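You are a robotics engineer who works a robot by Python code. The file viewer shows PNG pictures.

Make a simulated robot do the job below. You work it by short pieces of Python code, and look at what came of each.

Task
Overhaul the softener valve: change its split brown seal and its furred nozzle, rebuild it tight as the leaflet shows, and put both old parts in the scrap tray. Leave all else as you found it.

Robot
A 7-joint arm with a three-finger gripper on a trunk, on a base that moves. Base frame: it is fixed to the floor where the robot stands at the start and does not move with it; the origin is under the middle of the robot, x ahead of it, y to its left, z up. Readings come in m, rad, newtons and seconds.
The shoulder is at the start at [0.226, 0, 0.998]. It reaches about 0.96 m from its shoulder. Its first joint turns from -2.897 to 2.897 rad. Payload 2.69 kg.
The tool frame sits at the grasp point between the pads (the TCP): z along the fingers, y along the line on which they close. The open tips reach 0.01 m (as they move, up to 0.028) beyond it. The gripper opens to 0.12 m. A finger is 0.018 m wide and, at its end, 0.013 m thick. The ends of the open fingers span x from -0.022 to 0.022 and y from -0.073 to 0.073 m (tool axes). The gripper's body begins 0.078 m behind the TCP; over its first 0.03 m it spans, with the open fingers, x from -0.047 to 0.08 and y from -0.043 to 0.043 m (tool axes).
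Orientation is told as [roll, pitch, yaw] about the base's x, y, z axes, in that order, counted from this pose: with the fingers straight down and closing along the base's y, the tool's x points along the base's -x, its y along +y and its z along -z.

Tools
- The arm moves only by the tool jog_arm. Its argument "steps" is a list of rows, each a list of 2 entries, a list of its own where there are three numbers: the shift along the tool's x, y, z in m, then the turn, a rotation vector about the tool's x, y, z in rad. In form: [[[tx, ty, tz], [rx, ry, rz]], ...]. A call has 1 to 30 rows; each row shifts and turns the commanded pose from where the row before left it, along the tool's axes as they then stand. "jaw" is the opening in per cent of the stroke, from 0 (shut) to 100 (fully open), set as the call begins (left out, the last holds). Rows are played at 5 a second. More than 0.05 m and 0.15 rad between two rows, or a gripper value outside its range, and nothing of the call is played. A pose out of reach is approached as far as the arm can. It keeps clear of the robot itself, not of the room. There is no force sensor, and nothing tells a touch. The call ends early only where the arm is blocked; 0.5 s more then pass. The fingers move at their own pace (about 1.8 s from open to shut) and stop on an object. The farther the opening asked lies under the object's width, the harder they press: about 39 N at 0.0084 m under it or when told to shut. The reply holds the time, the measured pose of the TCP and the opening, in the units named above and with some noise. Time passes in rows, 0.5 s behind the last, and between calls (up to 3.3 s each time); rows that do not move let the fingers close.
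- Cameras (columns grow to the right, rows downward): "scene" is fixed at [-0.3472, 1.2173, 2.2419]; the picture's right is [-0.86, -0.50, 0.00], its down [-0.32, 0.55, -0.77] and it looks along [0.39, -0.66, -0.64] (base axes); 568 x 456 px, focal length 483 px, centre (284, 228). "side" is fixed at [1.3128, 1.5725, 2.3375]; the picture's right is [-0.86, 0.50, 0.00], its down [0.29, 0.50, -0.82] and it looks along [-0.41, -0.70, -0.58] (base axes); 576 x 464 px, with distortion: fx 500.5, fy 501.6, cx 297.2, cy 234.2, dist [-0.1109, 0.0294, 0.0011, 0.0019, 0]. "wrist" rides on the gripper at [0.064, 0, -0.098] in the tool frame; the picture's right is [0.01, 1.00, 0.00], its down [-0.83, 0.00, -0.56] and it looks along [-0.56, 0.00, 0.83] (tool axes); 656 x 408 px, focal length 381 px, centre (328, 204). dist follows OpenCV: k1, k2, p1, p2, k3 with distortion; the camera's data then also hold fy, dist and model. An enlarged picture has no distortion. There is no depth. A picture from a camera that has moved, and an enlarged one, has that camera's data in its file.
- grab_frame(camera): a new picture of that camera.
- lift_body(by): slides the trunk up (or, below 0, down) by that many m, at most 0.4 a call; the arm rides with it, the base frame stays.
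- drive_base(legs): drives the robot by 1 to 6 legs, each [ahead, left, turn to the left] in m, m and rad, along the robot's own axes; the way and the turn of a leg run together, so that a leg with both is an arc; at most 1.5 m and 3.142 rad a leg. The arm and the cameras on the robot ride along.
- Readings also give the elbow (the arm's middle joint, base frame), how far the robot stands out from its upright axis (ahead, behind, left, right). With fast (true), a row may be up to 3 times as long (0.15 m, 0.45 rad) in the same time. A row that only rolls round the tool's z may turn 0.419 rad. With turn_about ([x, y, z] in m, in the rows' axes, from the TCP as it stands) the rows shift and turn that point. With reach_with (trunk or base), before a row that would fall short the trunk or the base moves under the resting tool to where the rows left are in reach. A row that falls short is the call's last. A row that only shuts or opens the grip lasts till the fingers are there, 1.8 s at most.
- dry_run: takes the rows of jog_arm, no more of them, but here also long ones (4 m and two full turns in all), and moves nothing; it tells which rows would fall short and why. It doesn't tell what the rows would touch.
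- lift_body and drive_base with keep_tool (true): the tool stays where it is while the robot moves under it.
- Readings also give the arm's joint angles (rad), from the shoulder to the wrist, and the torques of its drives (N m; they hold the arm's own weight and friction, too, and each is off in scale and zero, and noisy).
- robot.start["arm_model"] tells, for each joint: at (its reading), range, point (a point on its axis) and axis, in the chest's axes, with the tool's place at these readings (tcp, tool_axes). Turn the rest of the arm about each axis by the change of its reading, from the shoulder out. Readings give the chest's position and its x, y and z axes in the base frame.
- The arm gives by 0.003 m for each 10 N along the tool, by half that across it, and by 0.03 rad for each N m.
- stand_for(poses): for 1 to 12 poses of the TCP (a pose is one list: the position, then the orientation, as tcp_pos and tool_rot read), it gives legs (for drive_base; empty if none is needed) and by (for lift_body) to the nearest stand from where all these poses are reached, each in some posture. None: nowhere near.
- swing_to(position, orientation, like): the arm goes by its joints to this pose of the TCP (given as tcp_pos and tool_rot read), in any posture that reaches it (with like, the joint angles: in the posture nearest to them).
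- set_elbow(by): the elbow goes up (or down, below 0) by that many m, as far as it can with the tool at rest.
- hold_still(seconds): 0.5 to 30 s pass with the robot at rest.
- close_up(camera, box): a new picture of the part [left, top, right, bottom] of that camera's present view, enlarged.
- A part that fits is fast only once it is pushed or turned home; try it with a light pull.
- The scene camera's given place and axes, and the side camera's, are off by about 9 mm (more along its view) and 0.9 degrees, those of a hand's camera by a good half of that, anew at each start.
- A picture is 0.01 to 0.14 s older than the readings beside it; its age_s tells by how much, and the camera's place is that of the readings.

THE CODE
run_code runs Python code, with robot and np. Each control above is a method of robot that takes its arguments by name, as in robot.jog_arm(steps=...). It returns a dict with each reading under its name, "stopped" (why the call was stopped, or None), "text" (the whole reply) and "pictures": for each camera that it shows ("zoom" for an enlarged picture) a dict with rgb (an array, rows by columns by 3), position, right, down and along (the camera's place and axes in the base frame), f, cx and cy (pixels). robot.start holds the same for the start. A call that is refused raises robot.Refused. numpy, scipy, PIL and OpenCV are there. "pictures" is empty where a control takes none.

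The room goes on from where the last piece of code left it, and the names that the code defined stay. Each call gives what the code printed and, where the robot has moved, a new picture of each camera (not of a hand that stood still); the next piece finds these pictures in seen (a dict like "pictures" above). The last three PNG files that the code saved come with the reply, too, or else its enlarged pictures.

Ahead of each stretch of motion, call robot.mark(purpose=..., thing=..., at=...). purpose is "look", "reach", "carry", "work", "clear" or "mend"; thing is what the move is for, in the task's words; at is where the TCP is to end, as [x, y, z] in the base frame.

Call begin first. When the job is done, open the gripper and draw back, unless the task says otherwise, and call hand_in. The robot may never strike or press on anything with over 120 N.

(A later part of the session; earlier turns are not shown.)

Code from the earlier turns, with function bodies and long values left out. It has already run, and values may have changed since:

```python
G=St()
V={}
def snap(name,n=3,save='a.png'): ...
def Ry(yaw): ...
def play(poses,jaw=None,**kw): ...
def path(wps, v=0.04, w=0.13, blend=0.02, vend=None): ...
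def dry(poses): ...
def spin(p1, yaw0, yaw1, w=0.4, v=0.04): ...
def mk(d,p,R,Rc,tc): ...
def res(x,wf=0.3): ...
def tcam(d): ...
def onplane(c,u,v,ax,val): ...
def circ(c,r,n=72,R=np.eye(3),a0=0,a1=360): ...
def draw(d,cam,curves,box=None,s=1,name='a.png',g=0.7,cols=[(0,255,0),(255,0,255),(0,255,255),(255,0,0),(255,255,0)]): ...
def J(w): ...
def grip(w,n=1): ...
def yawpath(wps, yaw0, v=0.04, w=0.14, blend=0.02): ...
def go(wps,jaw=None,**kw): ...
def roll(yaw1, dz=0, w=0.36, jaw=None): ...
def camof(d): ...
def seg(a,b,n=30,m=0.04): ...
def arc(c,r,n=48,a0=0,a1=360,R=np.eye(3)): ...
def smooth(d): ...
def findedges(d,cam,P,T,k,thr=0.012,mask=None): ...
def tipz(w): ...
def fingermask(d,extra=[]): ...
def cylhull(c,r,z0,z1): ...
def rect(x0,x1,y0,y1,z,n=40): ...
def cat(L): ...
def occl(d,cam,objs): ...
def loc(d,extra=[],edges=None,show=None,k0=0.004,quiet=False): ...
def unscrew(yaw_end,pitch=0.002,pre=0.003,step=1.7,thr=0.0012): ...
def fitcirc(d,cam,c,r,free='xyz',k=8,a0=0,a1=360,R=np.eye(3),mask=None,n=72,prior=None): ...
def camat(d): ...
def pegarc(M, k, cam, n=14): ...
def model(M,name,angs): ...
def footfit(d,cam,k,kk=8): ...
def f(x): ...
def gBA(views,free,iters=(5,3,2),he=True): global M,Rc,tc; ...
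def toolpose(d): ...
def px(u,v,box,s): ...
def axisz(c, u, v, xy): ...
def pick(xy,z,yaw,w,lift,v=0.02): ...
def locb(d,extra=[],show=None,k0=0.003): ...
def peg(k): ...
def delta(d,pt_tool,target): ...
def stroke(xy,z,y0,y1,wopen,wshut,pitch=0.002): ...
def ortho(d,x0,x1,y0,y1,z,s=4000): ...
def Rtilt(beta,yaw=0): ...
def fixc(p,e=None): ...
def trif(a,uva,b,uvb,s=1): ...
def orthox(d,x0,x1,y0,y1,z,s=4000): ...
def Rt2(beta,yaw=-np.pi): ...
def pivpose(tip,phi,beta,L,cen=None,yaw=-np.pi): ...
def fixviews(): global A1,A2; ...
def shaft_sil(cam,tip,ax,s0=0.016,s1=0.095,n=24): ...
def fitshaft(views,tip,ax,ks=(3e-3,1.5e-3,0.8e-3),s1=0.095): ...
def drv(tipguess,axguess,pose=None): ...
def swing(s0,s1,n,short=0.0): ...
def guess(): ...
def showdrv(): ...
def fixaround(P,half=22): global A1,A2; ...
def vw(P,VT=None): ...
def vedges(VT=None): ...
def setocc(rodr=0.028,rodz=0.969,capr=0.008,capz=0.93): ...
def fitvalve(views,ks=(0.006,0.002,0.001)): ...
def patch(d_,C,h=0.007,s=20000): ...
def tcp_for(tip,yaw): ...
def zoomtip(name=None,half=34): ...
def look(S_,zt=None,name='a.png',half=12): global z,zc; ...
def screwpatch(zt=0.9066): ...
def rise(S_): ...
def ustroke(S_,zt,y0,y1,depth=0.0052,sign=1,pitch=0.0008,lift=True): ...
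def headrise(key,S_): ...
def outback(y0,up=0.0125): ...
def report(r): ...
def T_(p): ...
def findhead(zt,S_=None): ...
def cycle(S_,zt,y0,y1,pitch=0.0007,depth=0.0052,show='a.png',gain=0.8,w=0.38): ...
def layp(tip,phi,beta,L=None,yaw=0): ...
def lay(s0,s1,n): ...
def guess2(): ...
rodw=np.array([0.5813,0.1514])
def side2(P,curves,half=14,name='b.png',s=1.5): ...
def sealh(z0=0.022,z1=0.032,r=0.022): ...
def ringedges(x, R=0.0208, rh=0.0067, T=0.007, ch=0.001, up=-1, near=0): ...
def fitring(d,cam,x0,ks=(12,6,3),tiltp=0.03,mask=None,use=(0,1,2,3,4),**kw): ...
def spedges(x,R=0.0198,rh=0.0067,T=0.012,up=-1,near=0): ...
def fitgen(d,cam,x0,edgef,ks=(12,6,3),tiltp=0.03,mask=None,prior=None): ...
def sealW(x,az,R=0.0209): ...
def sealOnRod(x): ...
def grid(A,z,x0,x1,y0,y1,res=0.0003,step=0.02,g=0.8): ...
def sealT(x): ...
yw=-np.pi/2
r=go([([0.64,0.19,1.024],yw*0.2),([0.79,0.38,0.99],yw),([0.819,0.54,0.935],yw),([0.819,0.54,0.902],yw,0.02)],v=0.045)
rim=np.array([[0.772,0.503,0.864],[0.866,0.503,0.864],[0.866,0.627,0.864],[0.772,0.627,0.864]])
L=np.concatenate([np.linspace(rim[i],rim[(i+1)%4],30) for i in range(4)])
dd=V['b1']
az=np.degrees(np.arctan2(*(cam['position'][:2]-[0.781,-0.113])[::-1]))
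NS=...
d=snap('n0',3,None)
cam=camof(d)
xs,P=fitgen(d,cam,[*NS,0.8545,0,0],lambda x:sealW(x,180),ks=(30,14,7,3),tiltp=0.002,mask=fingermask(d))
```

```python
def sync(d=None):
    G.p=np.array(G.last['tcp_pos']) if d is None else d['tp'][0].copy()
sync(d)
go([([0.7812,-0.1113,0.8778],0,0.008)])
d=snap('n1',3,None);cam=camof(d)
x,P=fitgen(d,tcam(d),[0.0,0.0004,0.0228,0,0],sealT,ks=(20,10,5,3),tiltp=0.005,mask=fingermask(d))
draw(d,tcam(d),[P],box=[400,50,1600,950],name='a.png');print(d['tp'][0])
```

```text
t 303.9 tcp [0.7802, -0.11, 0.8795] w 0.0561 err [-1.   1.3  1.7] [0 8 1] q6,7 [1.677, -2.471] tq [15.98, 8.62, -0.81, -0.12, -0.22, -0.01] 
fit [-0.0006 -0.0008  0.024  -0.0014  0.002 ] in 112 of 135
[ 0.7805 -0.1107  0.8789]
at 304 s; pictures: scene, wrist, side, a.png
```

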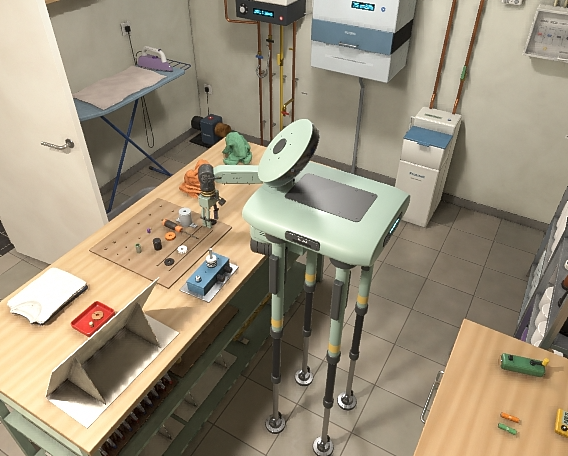

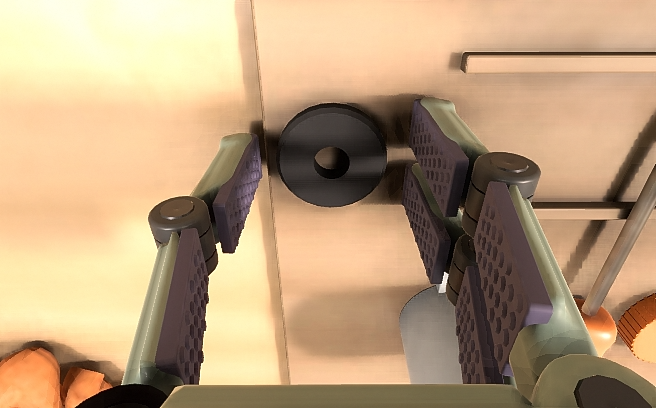

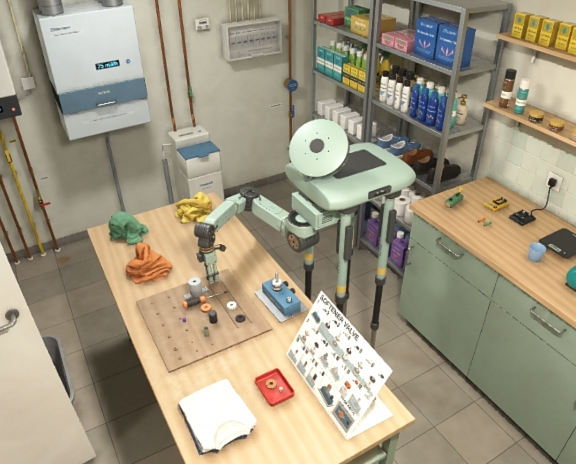

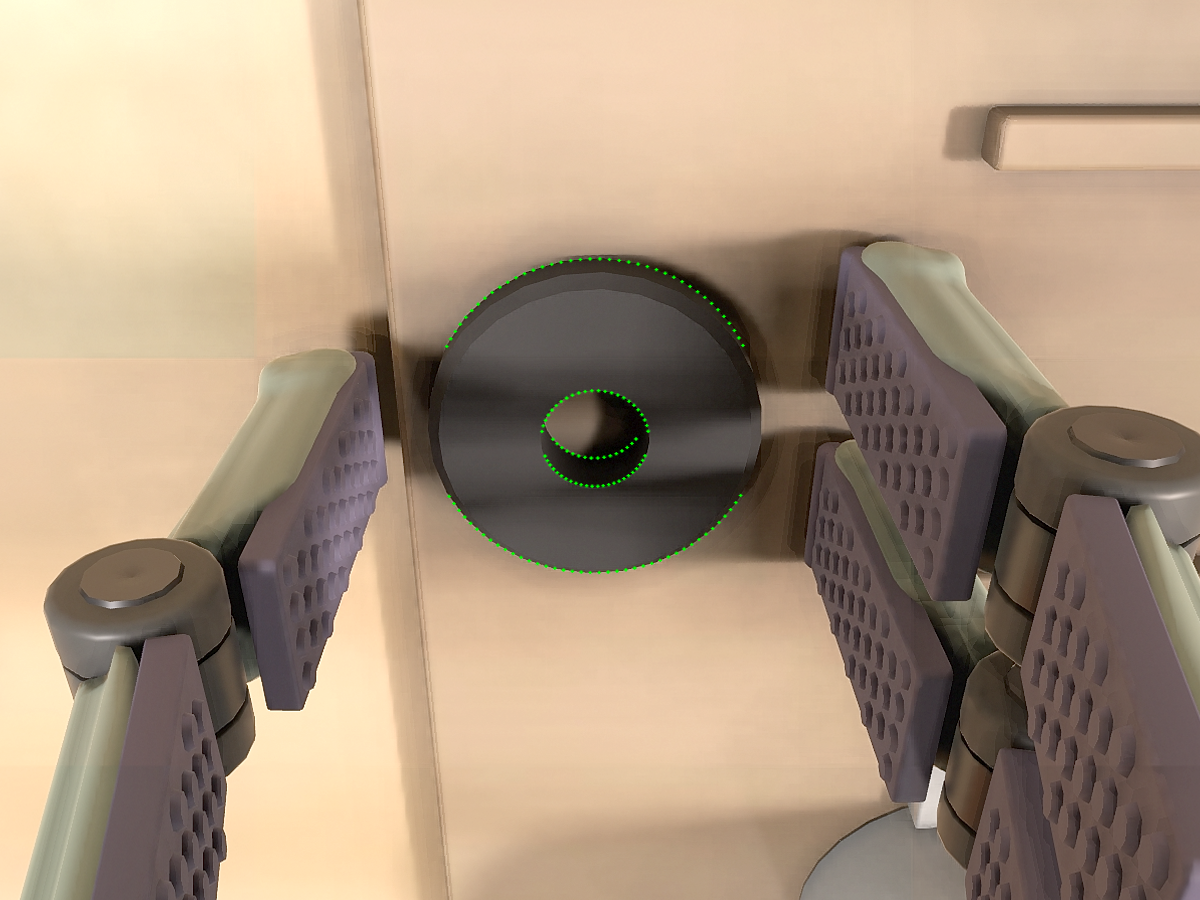

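```python
go([(G.p+[0.0006,-0.001,-0.0013],0)],jaw=0.0355)
grip(0.0355)
sync()
robot.mark(purpose='carry',thing='new black seal',at=[0.5813,0.151,0.9655])
p0=G.p.copy()
go([(p0+[0,0,0.03],0,0.02),([0.70,0.0,1.0],0),([0.61,0.115,1.03],0),([0.5813,0.151,1.028],0,0.025),([0.5813,0.151,1.019],0,0.01)],v=0.045,blend=0.015)
def rodcheck(name,x0,edgef,zst,Rst=0.0198,hull=None,T=0.008):
    d=snap(name,3,None);hull=sealh(0.018,0.034) if hull is None else hull
    loc(d,[hull],k0=0.002)
    x,P=fitgen(d,tcam(d),x0,edgef)
    p,R=d['tp'];cam=d['cam']
    fm=fingermask(d,[hull])
    xs,n1,n2=fitcirc(d,cam,[*rodw,zst],Rst,'xy',k=8,a0=95,a1=265,mask=fm);print('stack top',xs,n1,n2)
    e=delta(d,[x[0],x[1],x[2]+T],[*rodw,0.982])
    draw(d,cam,[P@R.T+p,circ(xs[:3],Rst,48),circ([*rodw,0.981],0.006,24),circ([*rodw,zst],0.006,24)],box=[700,80,1350,700],s=1.6,name='a.png')
    return d,x,e
setocc(0.022,0.936)
d,x,e=rodcheck('n2',[0.0002,0.0005,0.0228,0,0],sealT,0.9346)
side2([0.581,0.151,0.975],[],half=14)
```

```text
t 304.7 tcp [0.7833, -0.1107, 0.8776] w 0.0412 err [1.5 1.6 1.1] [4 4 1] q6,7 [1.674, -2.477] tq [15.57, 7.24, -1.29, -0.51, 0.25, -0.03] 
t 305.0 tcp [0.7833, -0.1107, 0.8776] w 0.0412 err [1.5 1.6 1.1] [4 4 1] q6,7 [1.674, -2.477] tq [16.11, 7.49, -1.2, -0.56, 0.29, -0.06] 
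t 308.0 tcp [0.5808, 0.1521, 1.0187] w 0.0412 err [-0.5  1.1 -0.3] [0 4 2] q6,7 [1.689, -1.443] tq [10.91, 4.69, -5.26, -0.15, -0.21, -0.05] 
loc [0.5814 0.1511 1.0184] -read [ 0.6 -1.  -0.3] -cmd [ 0.1  0.1 -0.6] tilt [-4.4 -1.1] n 125 in 121
fit [0.0012 0.0005 0.0236 0.0037 0.001 ] in 117 of 144
stack top [0.5812 0.1514 0.9346 0.0198] 49 72
part [0.58   0.1516 0.9868] need [ 1.3 -0.2 -4.8]
at 308 s; pictures: scene, wrist, side, a.png, b.png
```

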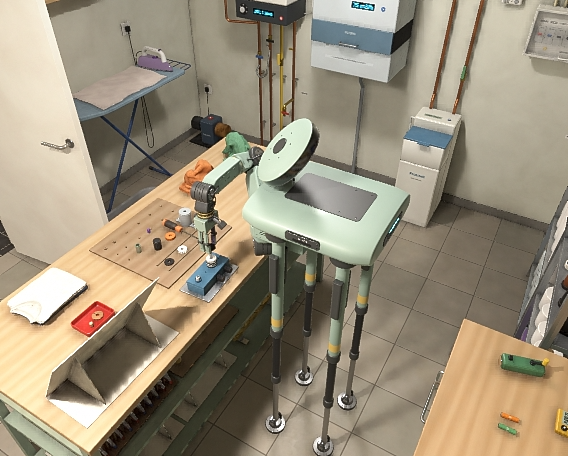

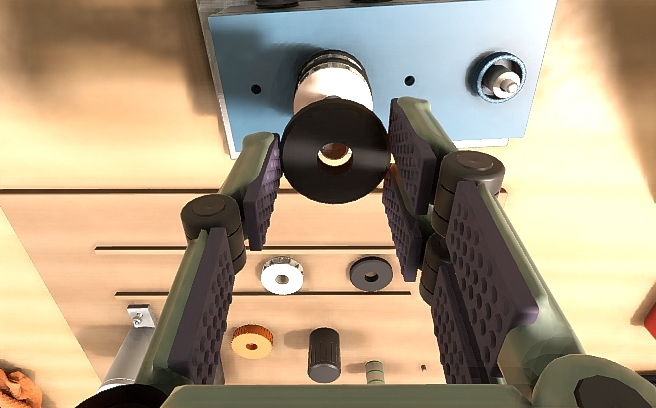

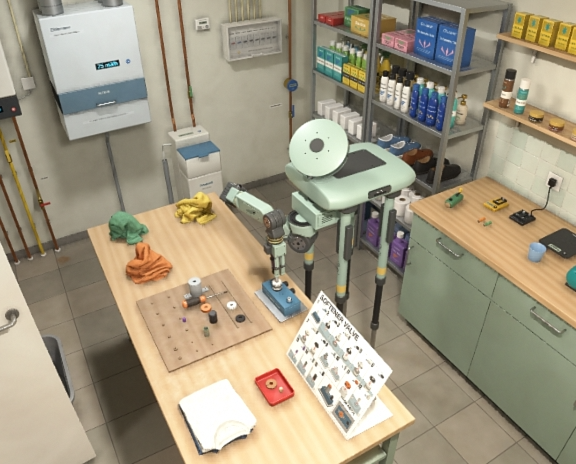

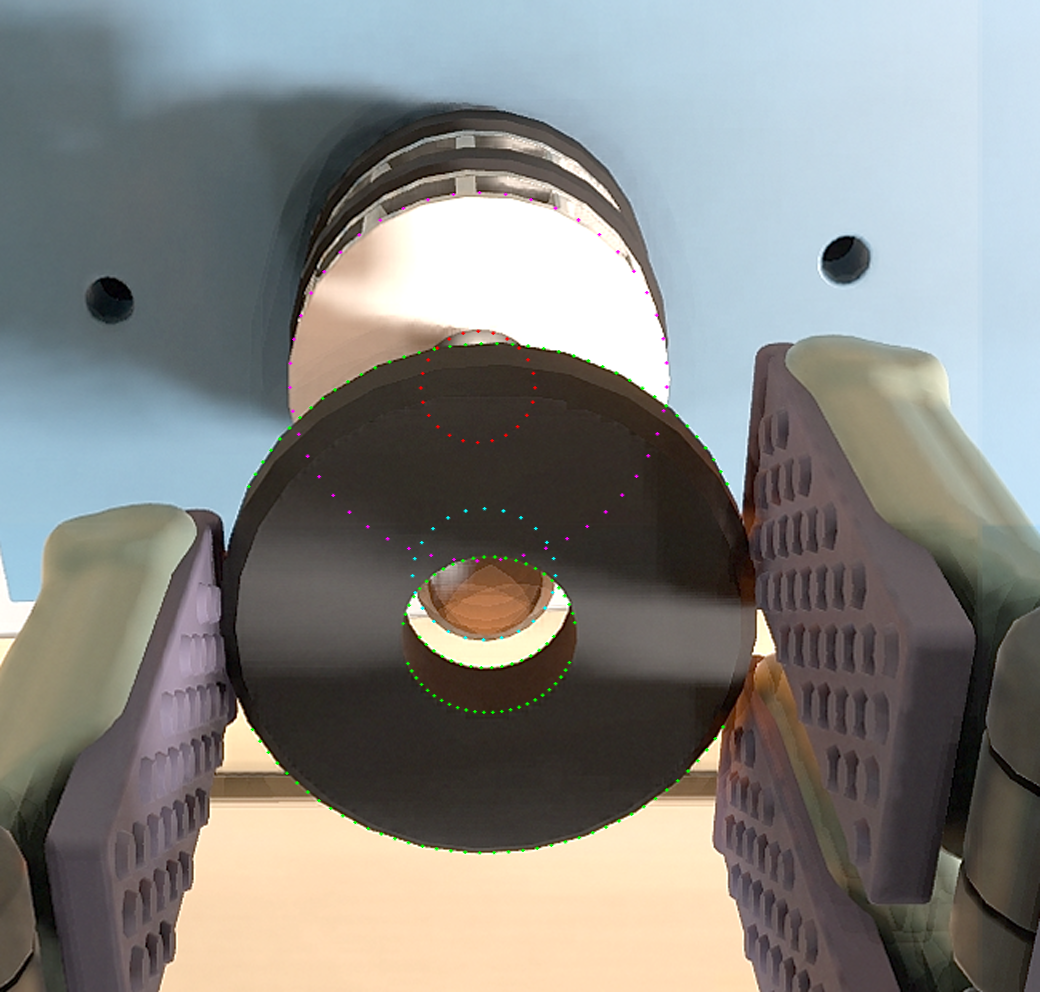

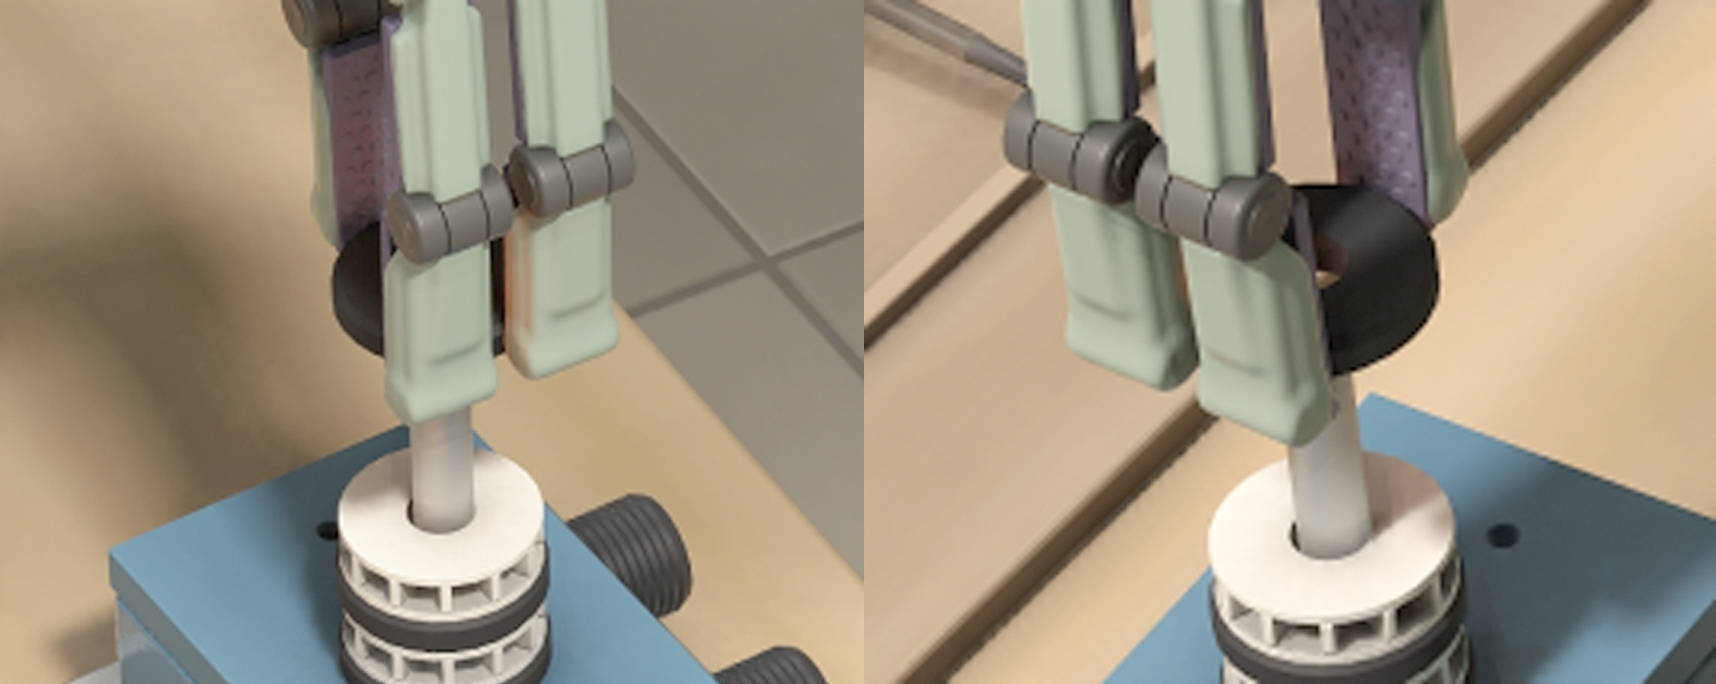

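```python
go([(G.p+[e[0],e[1],-0.0035],0)])
d,x,e=rodcheck('n3',x,sealT,0.9346)
```

```text
t 308.5 tcp [0.5815, 0.1508, 1.0149] w 0.0412 err [-1.1 -0.  -0.6] [-1  2  2] q6,7 [1.686, -1.445] tq [10.23, 4.72, -5.43, -0.15, -0.24, -0.04] 
loc [0.582  0.1502 1.0151] -read [ 0.5 -0.6  0.2] -cmd [-0.6 -0.6 -0.4] tilt [-3.8 -2.1] n 122 in 121
fit [0.0012 0.0005 0.0236 0.0033 0.0008] in 114 of 139
stack top [0.5812 0.1514 0.9346 0.0198] 53 72
part [0.5806 0.1507 0.9835] need [ 0.7  0.7 -1.5]
at 309 s; pictures: scene, wrist, side, a.png
```

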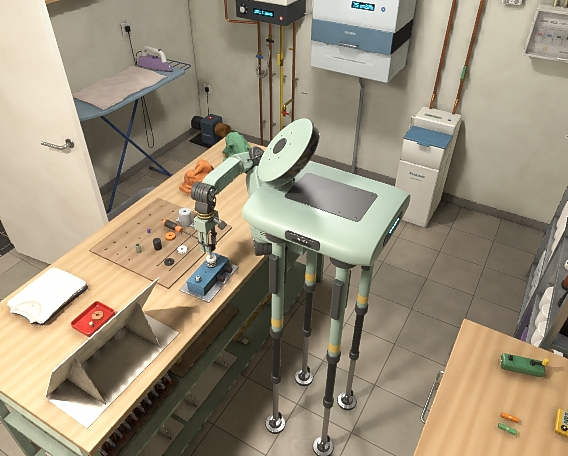

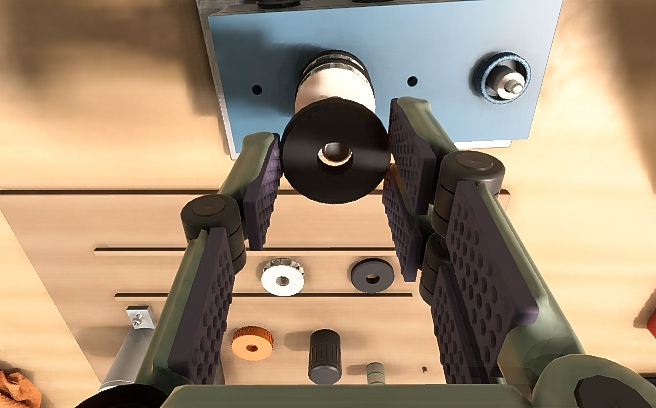

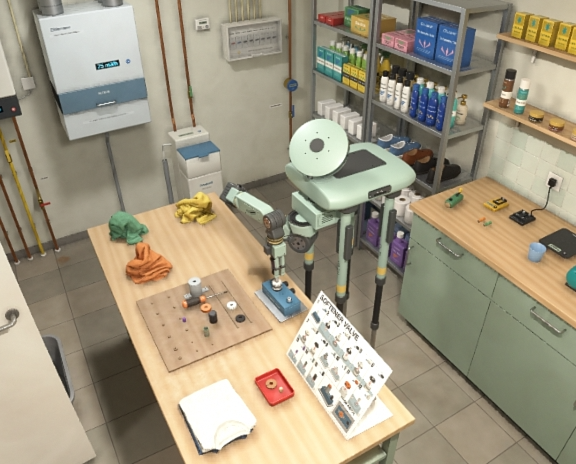

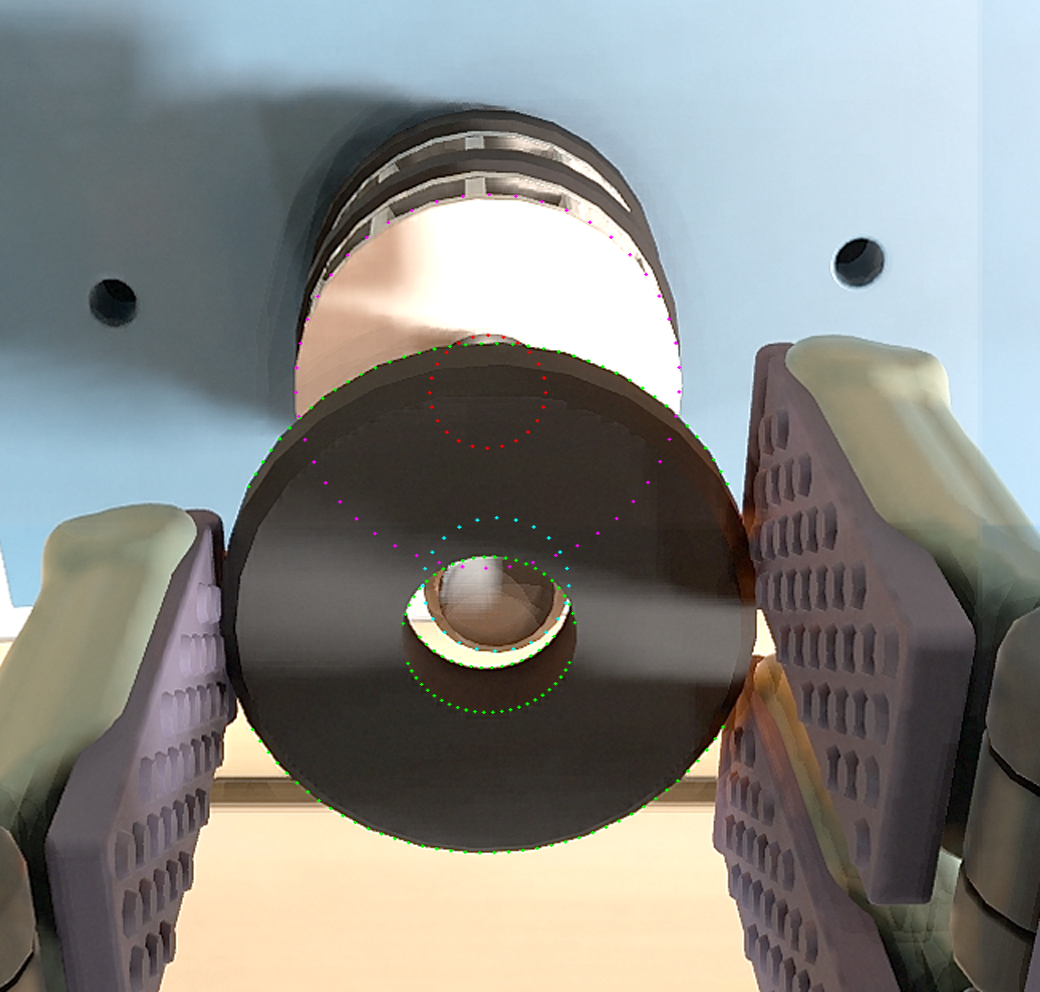

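```python
p0=G.p+[0.0005,0.0006,0]
go([(p0+[0,0,-0.001],0,0.002),(p0+[0,0,-0.012],0,0.004)])
d,x,e=rodcheck('n4',x,lambda x:sealT(x)[:2],0.9346)
```

```text
t 309.8 tcp [0.5806, 0.1521, 1.0034] w 0.0412 err [-2.5  0.7 -0.1] [0 2 2] q6,7 [1.667, -1.438] tq [10.41, 4.3, -4.67, 0.02, -0.07, -0.1] 
loc [0.5819 0.1526 1.0001] -read [ 1.3  0.5 -3.3] -cmd [-1.1  1.2 -3.4] tilt [-2.1 -0.3] n 130 in 109
fit [ 0.0012  0.0005  0.0239  0.003  -0.0071] in 78 of 80
stack top [0.5805 0.1535 0.9346 0.0198] 35 70
part [0.5807 0.1531 0.9683] need [ 0.6 -1.7 13.7]
at 310 s; pictures: scene, wrist, side, a.png
```

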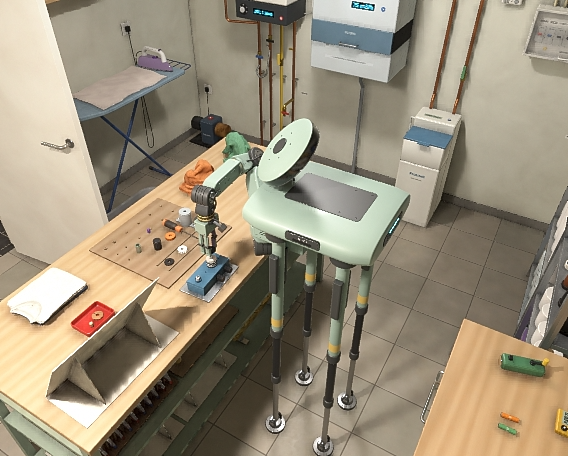

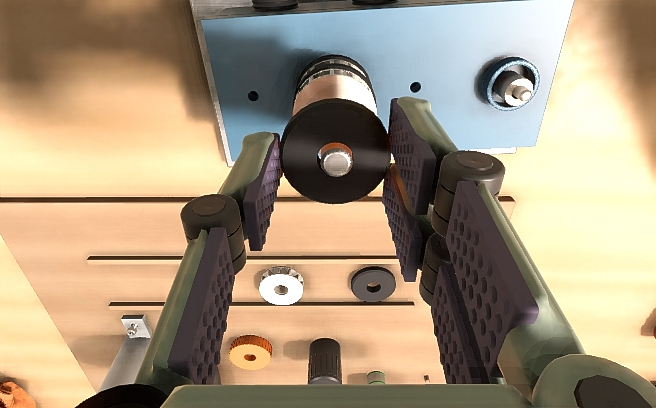

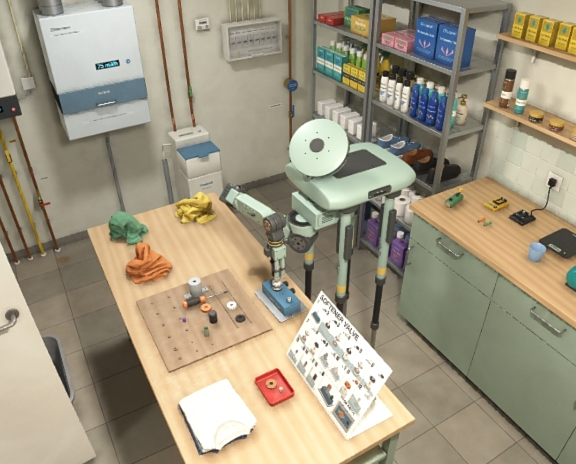

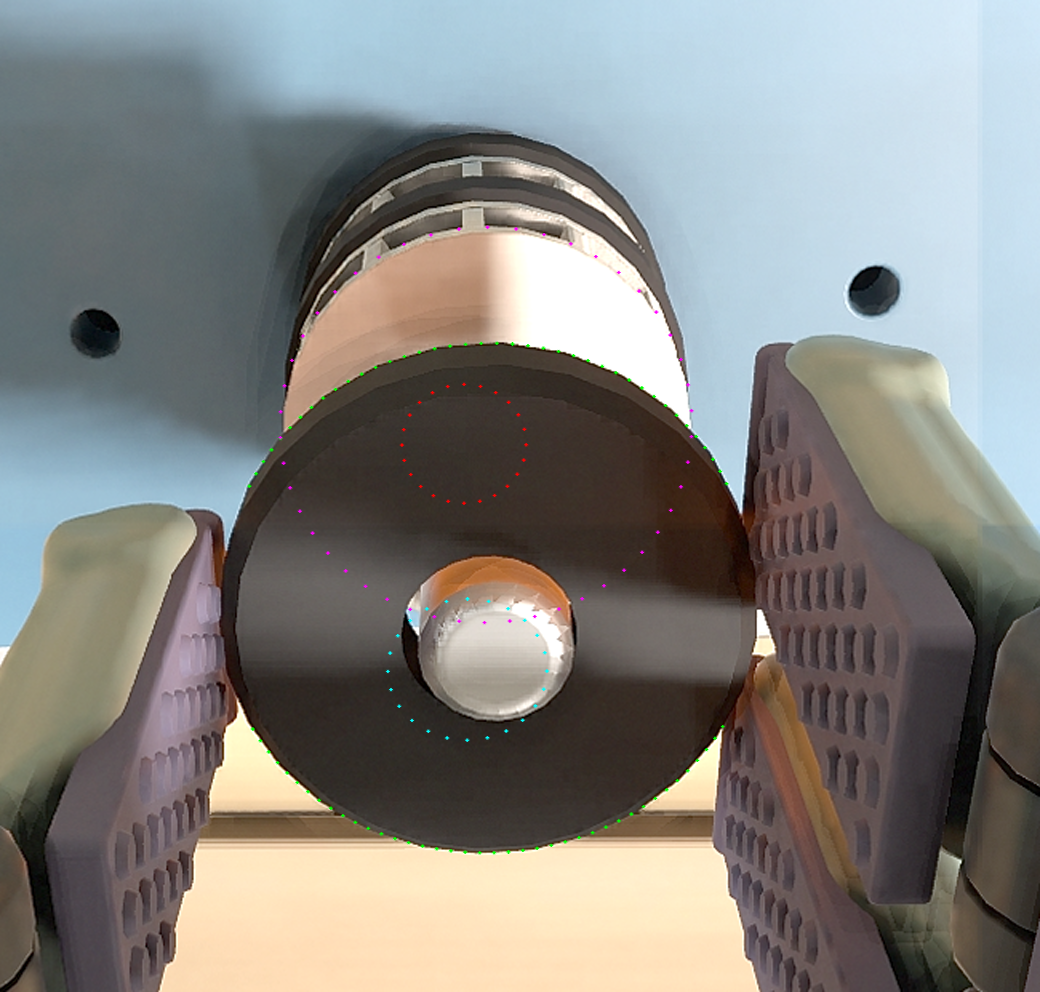

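```python
p0=G.p+[0.0002,0.0004,0]
go([([p0[0],p0[1],0.972],0,0.012),([p0[0],p0[1],0.9645],0,0.004)])
d=snap('n5',3,None)
x,P=fitgen(d,tcam(d),x,lambda x:sealT(x)[:2])
draw(d,tcam(d),[P],box=[700,80,1350,800],s=1.5,name='a.png')
side2([0.581,0.151,0.94],[circ([*rodw,z],0.021,24) for z in (0.9346,0.9426)],half=14)
```

```text
t 311.3 tcp [0.5805, 0.1496, 0.9664] w 0.0412 err [-2.8 -2.2  1.9] [0 2 2] q6,7 [1.606, -1.417] tq [9.98, 3.31, -2.8, 0.07, -0.16, -0.09] 
fit [ 0.0025  0.001   0.0228  0.0501 -0.054 ] in 44 of 68
at 311 s; pictures: scene, wrist, side, a.png, b.png
```

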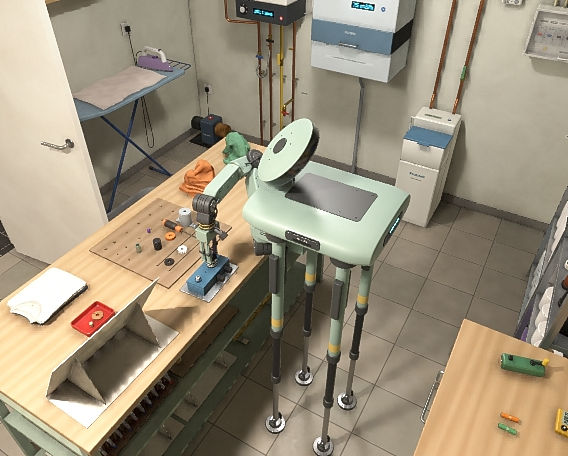

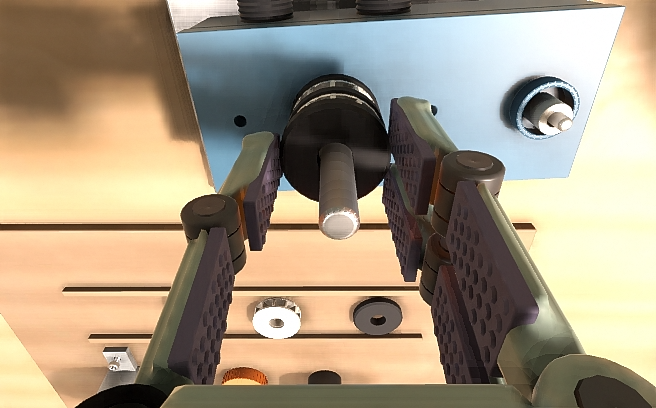

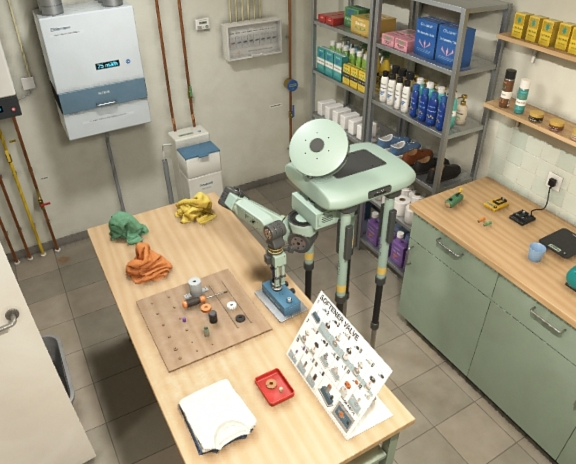

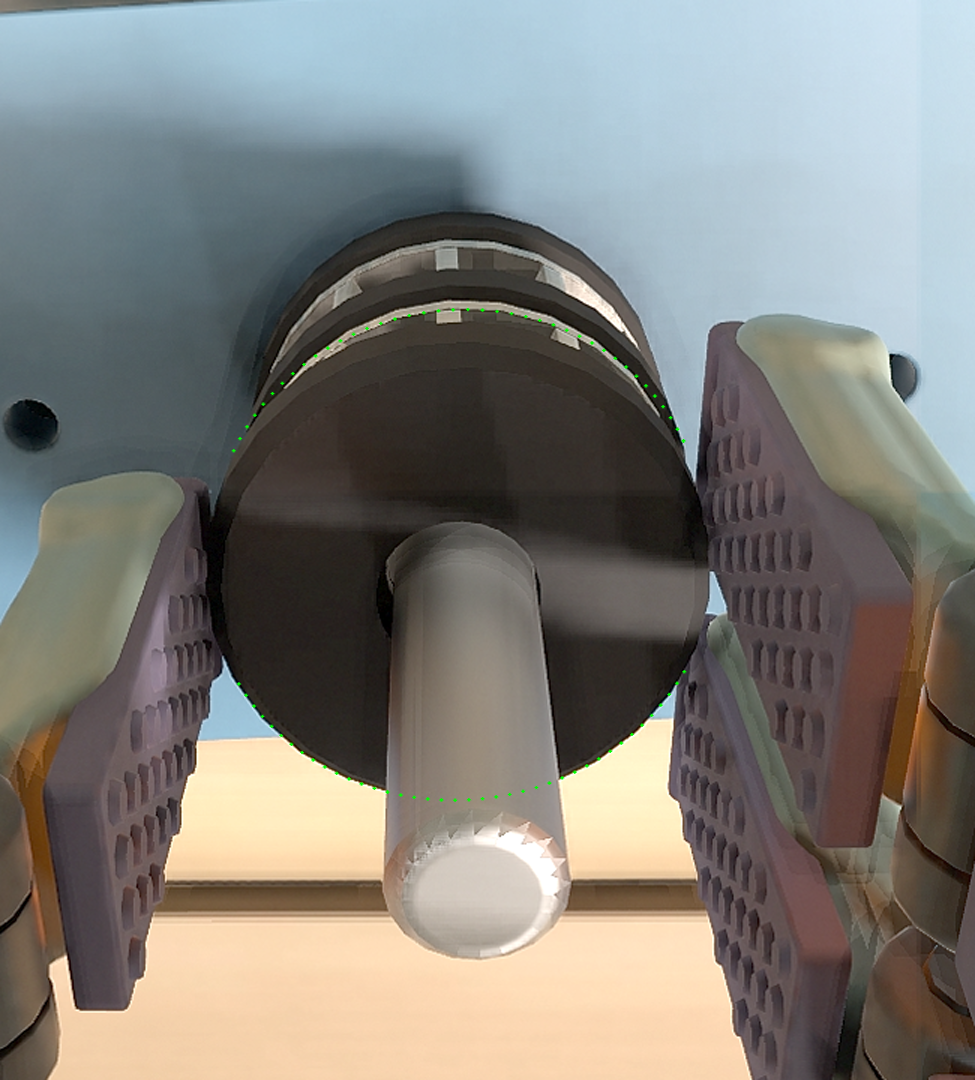

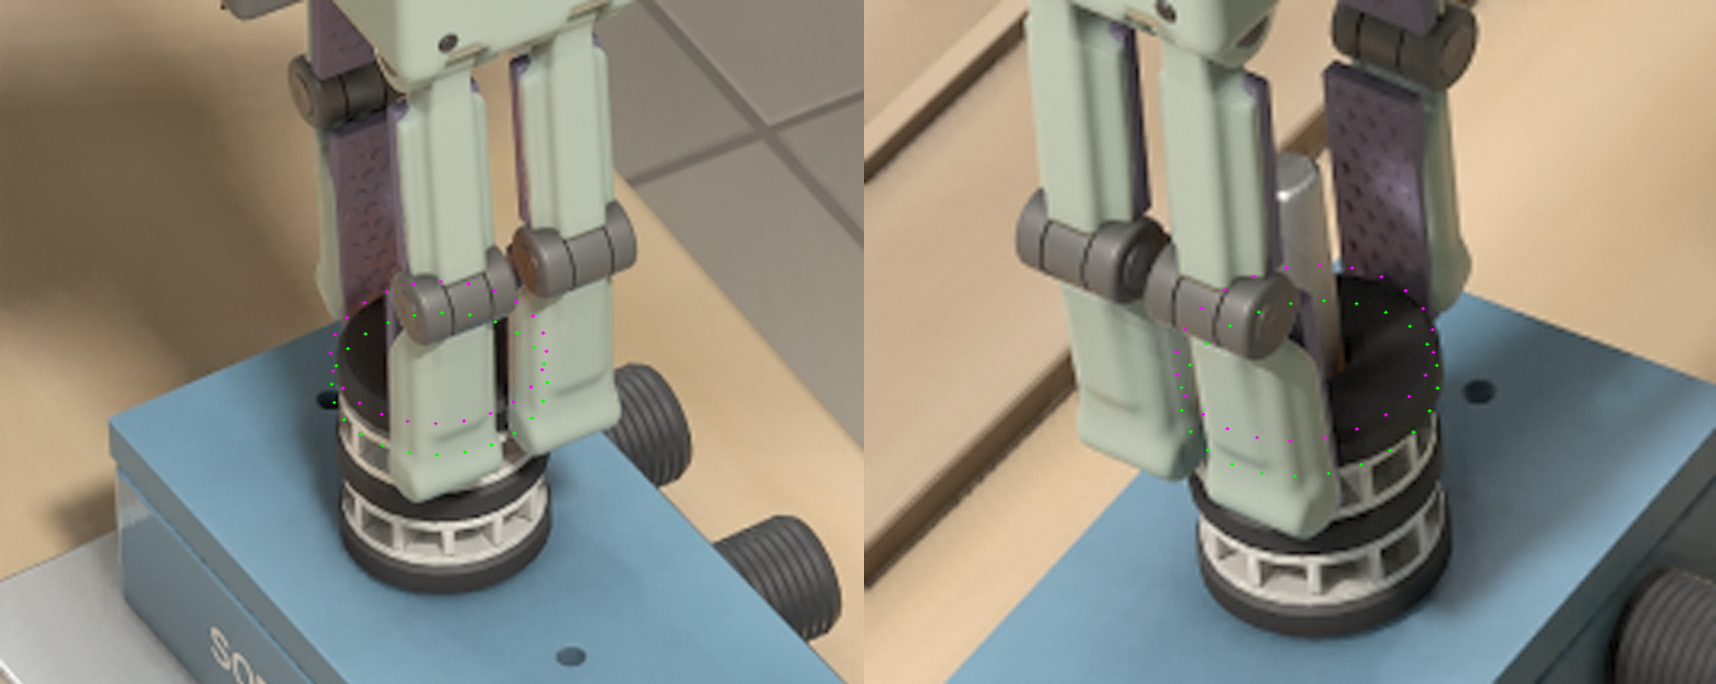

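```python
robot.mark(purpose='clear',thing='new black seal',at=[0.5813,0.151,1.02])
grip(0.054);sync()
robot.mark(purpose='reach',thing='top spacer',at=[0.7762,0.103,0.879])
go([([0.581,0.1505,1.022],0,0.03),([0.64,0.137,1.022],0),([0.7762,0.103,0.92],0),([0.7762,0.103,0.893],0,0.018)],v=0.045,blend=0.012)
d=snap('sp3',3,None);cam=camof(d)
xs,P=fitgen(d,cam,[0.776,0.1032,0.858,0,0],lambda x:spedges(x,T=0.011,up=1,near=180),ks=(24,12,6,3),tiltp=0.002,mask=fingermask(d))
draw(d,cam,[P],box=[400,50,1600,950],name='a.png',g=0.9);print(d['tp'][0])
side2([0.581,0.151,0.94],[circ([*rodw,z],0.021,24) for z in (0.9346,0.9426)],half=14)
```

```text
t 312.1 tcp [0.5812, 0.1506, 0.9644] w 0.0541 err [-2.1 -1.2 -0.1] [0 4 2] q6,7 [1.602, -1.417] tq [11.38, 4.87, -4.71, -0.07, -0.14, -0.04] 
t 314.5 tcp [0.7757, 0.1046, 0.8927] w 0.0541 err [-0.5  1.6 -0.3] [0 4 2] q6,7 [1.686, -1.899] tq [15.48, 8.27, -0.72, -0.11, -0.21, -0.08] 
fit [ 0.776   0.1045  0.8579  0.0014 -0.0029] in 123 of 150
[0.7759 0.1041 0.8923]
at 315 s; pictures: scene, wrist, side, a.png, b.png
```

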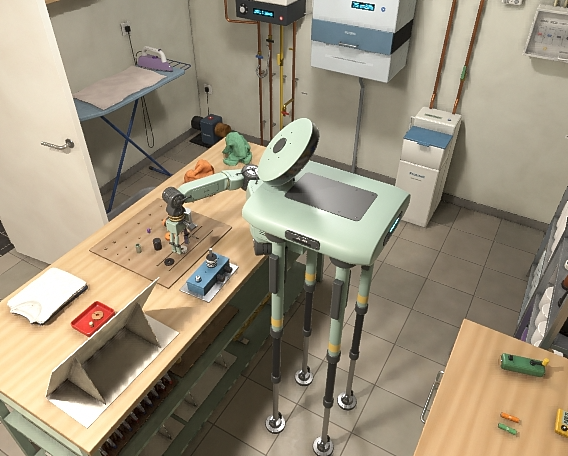

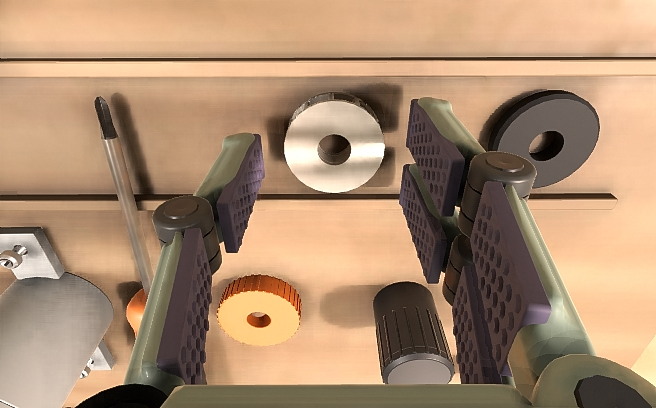

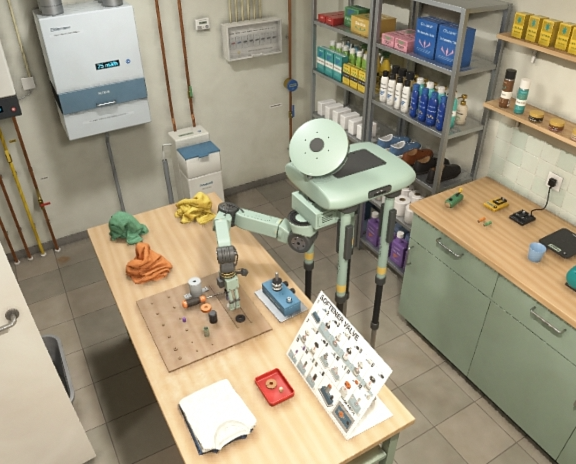

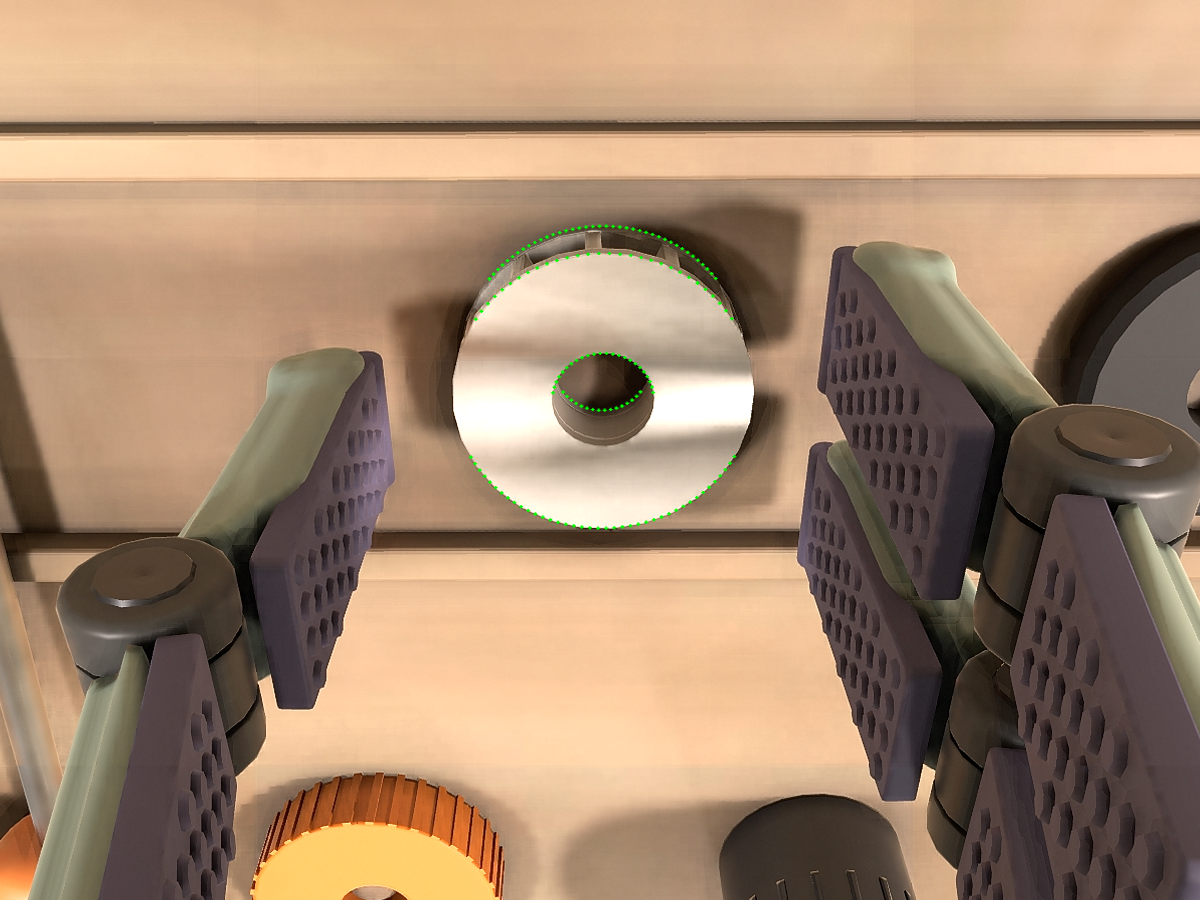

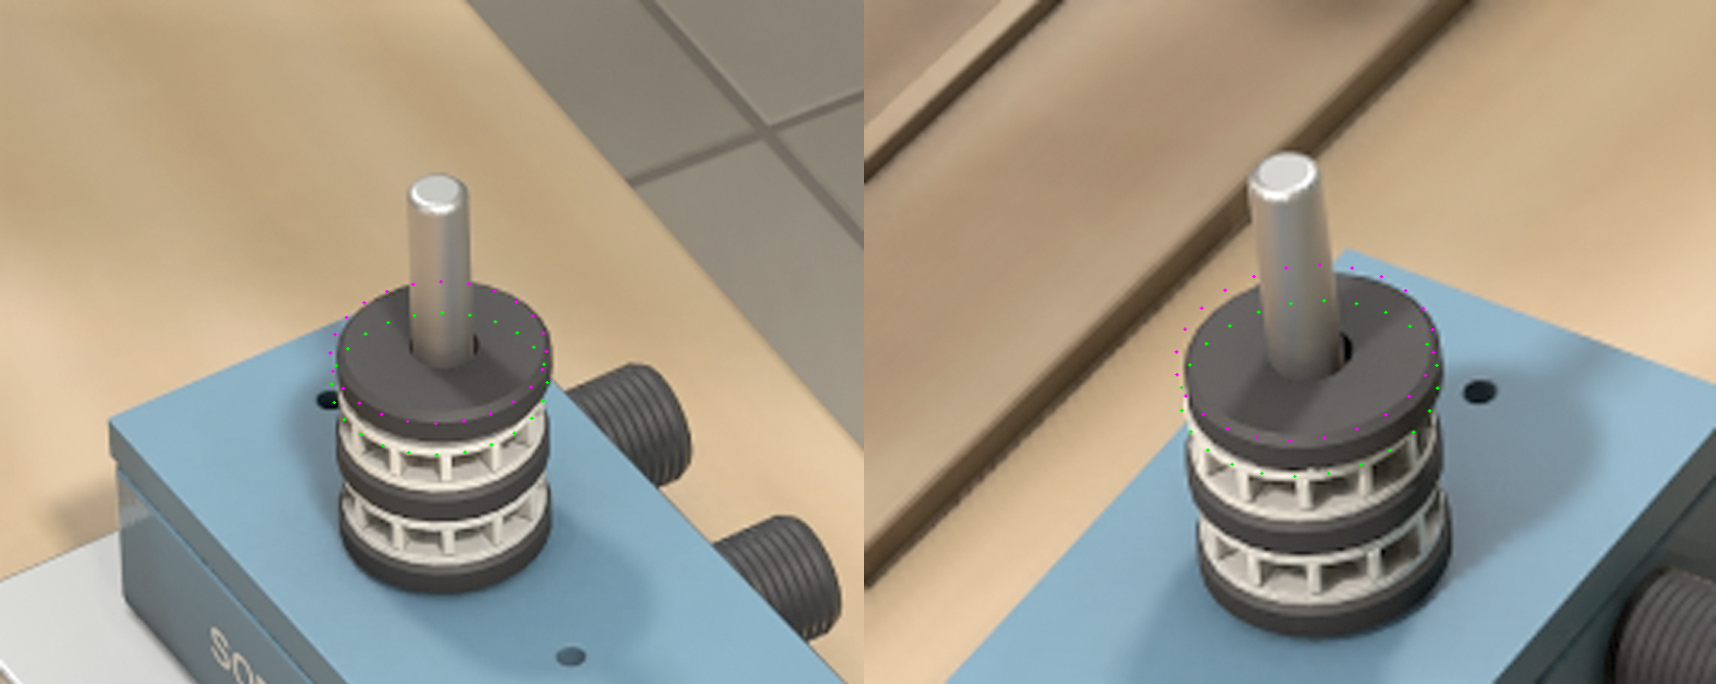

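```python
sync(d)
go([([0.776,0.104,0.879],0,0.007)])
grip(0.034);sync()
robot.mark(purpose='carry',thing='top spacer',at=[0.5813,0.151,0.9745])
p0=G.p.copy()
go([(p0+[0,0,0.03],0,0.02),([0.68,0.128,1.0],0),([0.615,0.143,1.03],0),([0.5813,0.151,1.028],0,0.025),([0.5813,0.151,1.0175],0,0.008)],v=0.045,blend=0.015)
def spT(x): return spedges(x,T=0.011)
setocc(0.022,0.943)
d,x,e=rodcheck('sp4',[0.0002,0.0005,0.021,0,0],spT,0.9414,Rst=0.0209,T=0.011)
```

```text
t 315.5 tcp [0.7744, 0.105, 0.8805] w 0.0541 err [-1.6  1.   1.5] [0 2 2] q6,7 [1.67, -1.897] tq [14.7, 8.11, -0.82, -0.12, -0.18, -0.03] 
t 316.5 tcp [0.7744, 0.105, 0.8804] w 0.0388 err [-1.6  1.   1.4] [0 2 2] q6,7 [1.67, -1.897] tq [15.33, 8.2, -0.9, -0.06, -0.15, -0.04] 
t 318.9 tcp [0.5827, 0.149, 1.0155] w 0.0388 err [ 1.4 -2.  -2. ] [0 2 2] q6,7 [1.695, -1.452] tq [10.33, 4.53, -5.68, -0.04, -0.12, -0.04] 
loc [0.5838 0.1478 1.0156] -read [ 1.1 -1.2  0.1] -cmd [ 2.5 -3.2 -1.9] tilt [-1.5 -0.6] n 113 in 101
fit [-0.0002  0.0006  0.0218 -0.0011 -0.0504] in 86 of 150
stack top [0.5804 0.1507 0.9414 0.0209] 63 70
part [0.584  0.1483 0.9827] need [-2.7  3.1 -0.7]
at 319 s; pictures: scene, wrist, side, a.png
```

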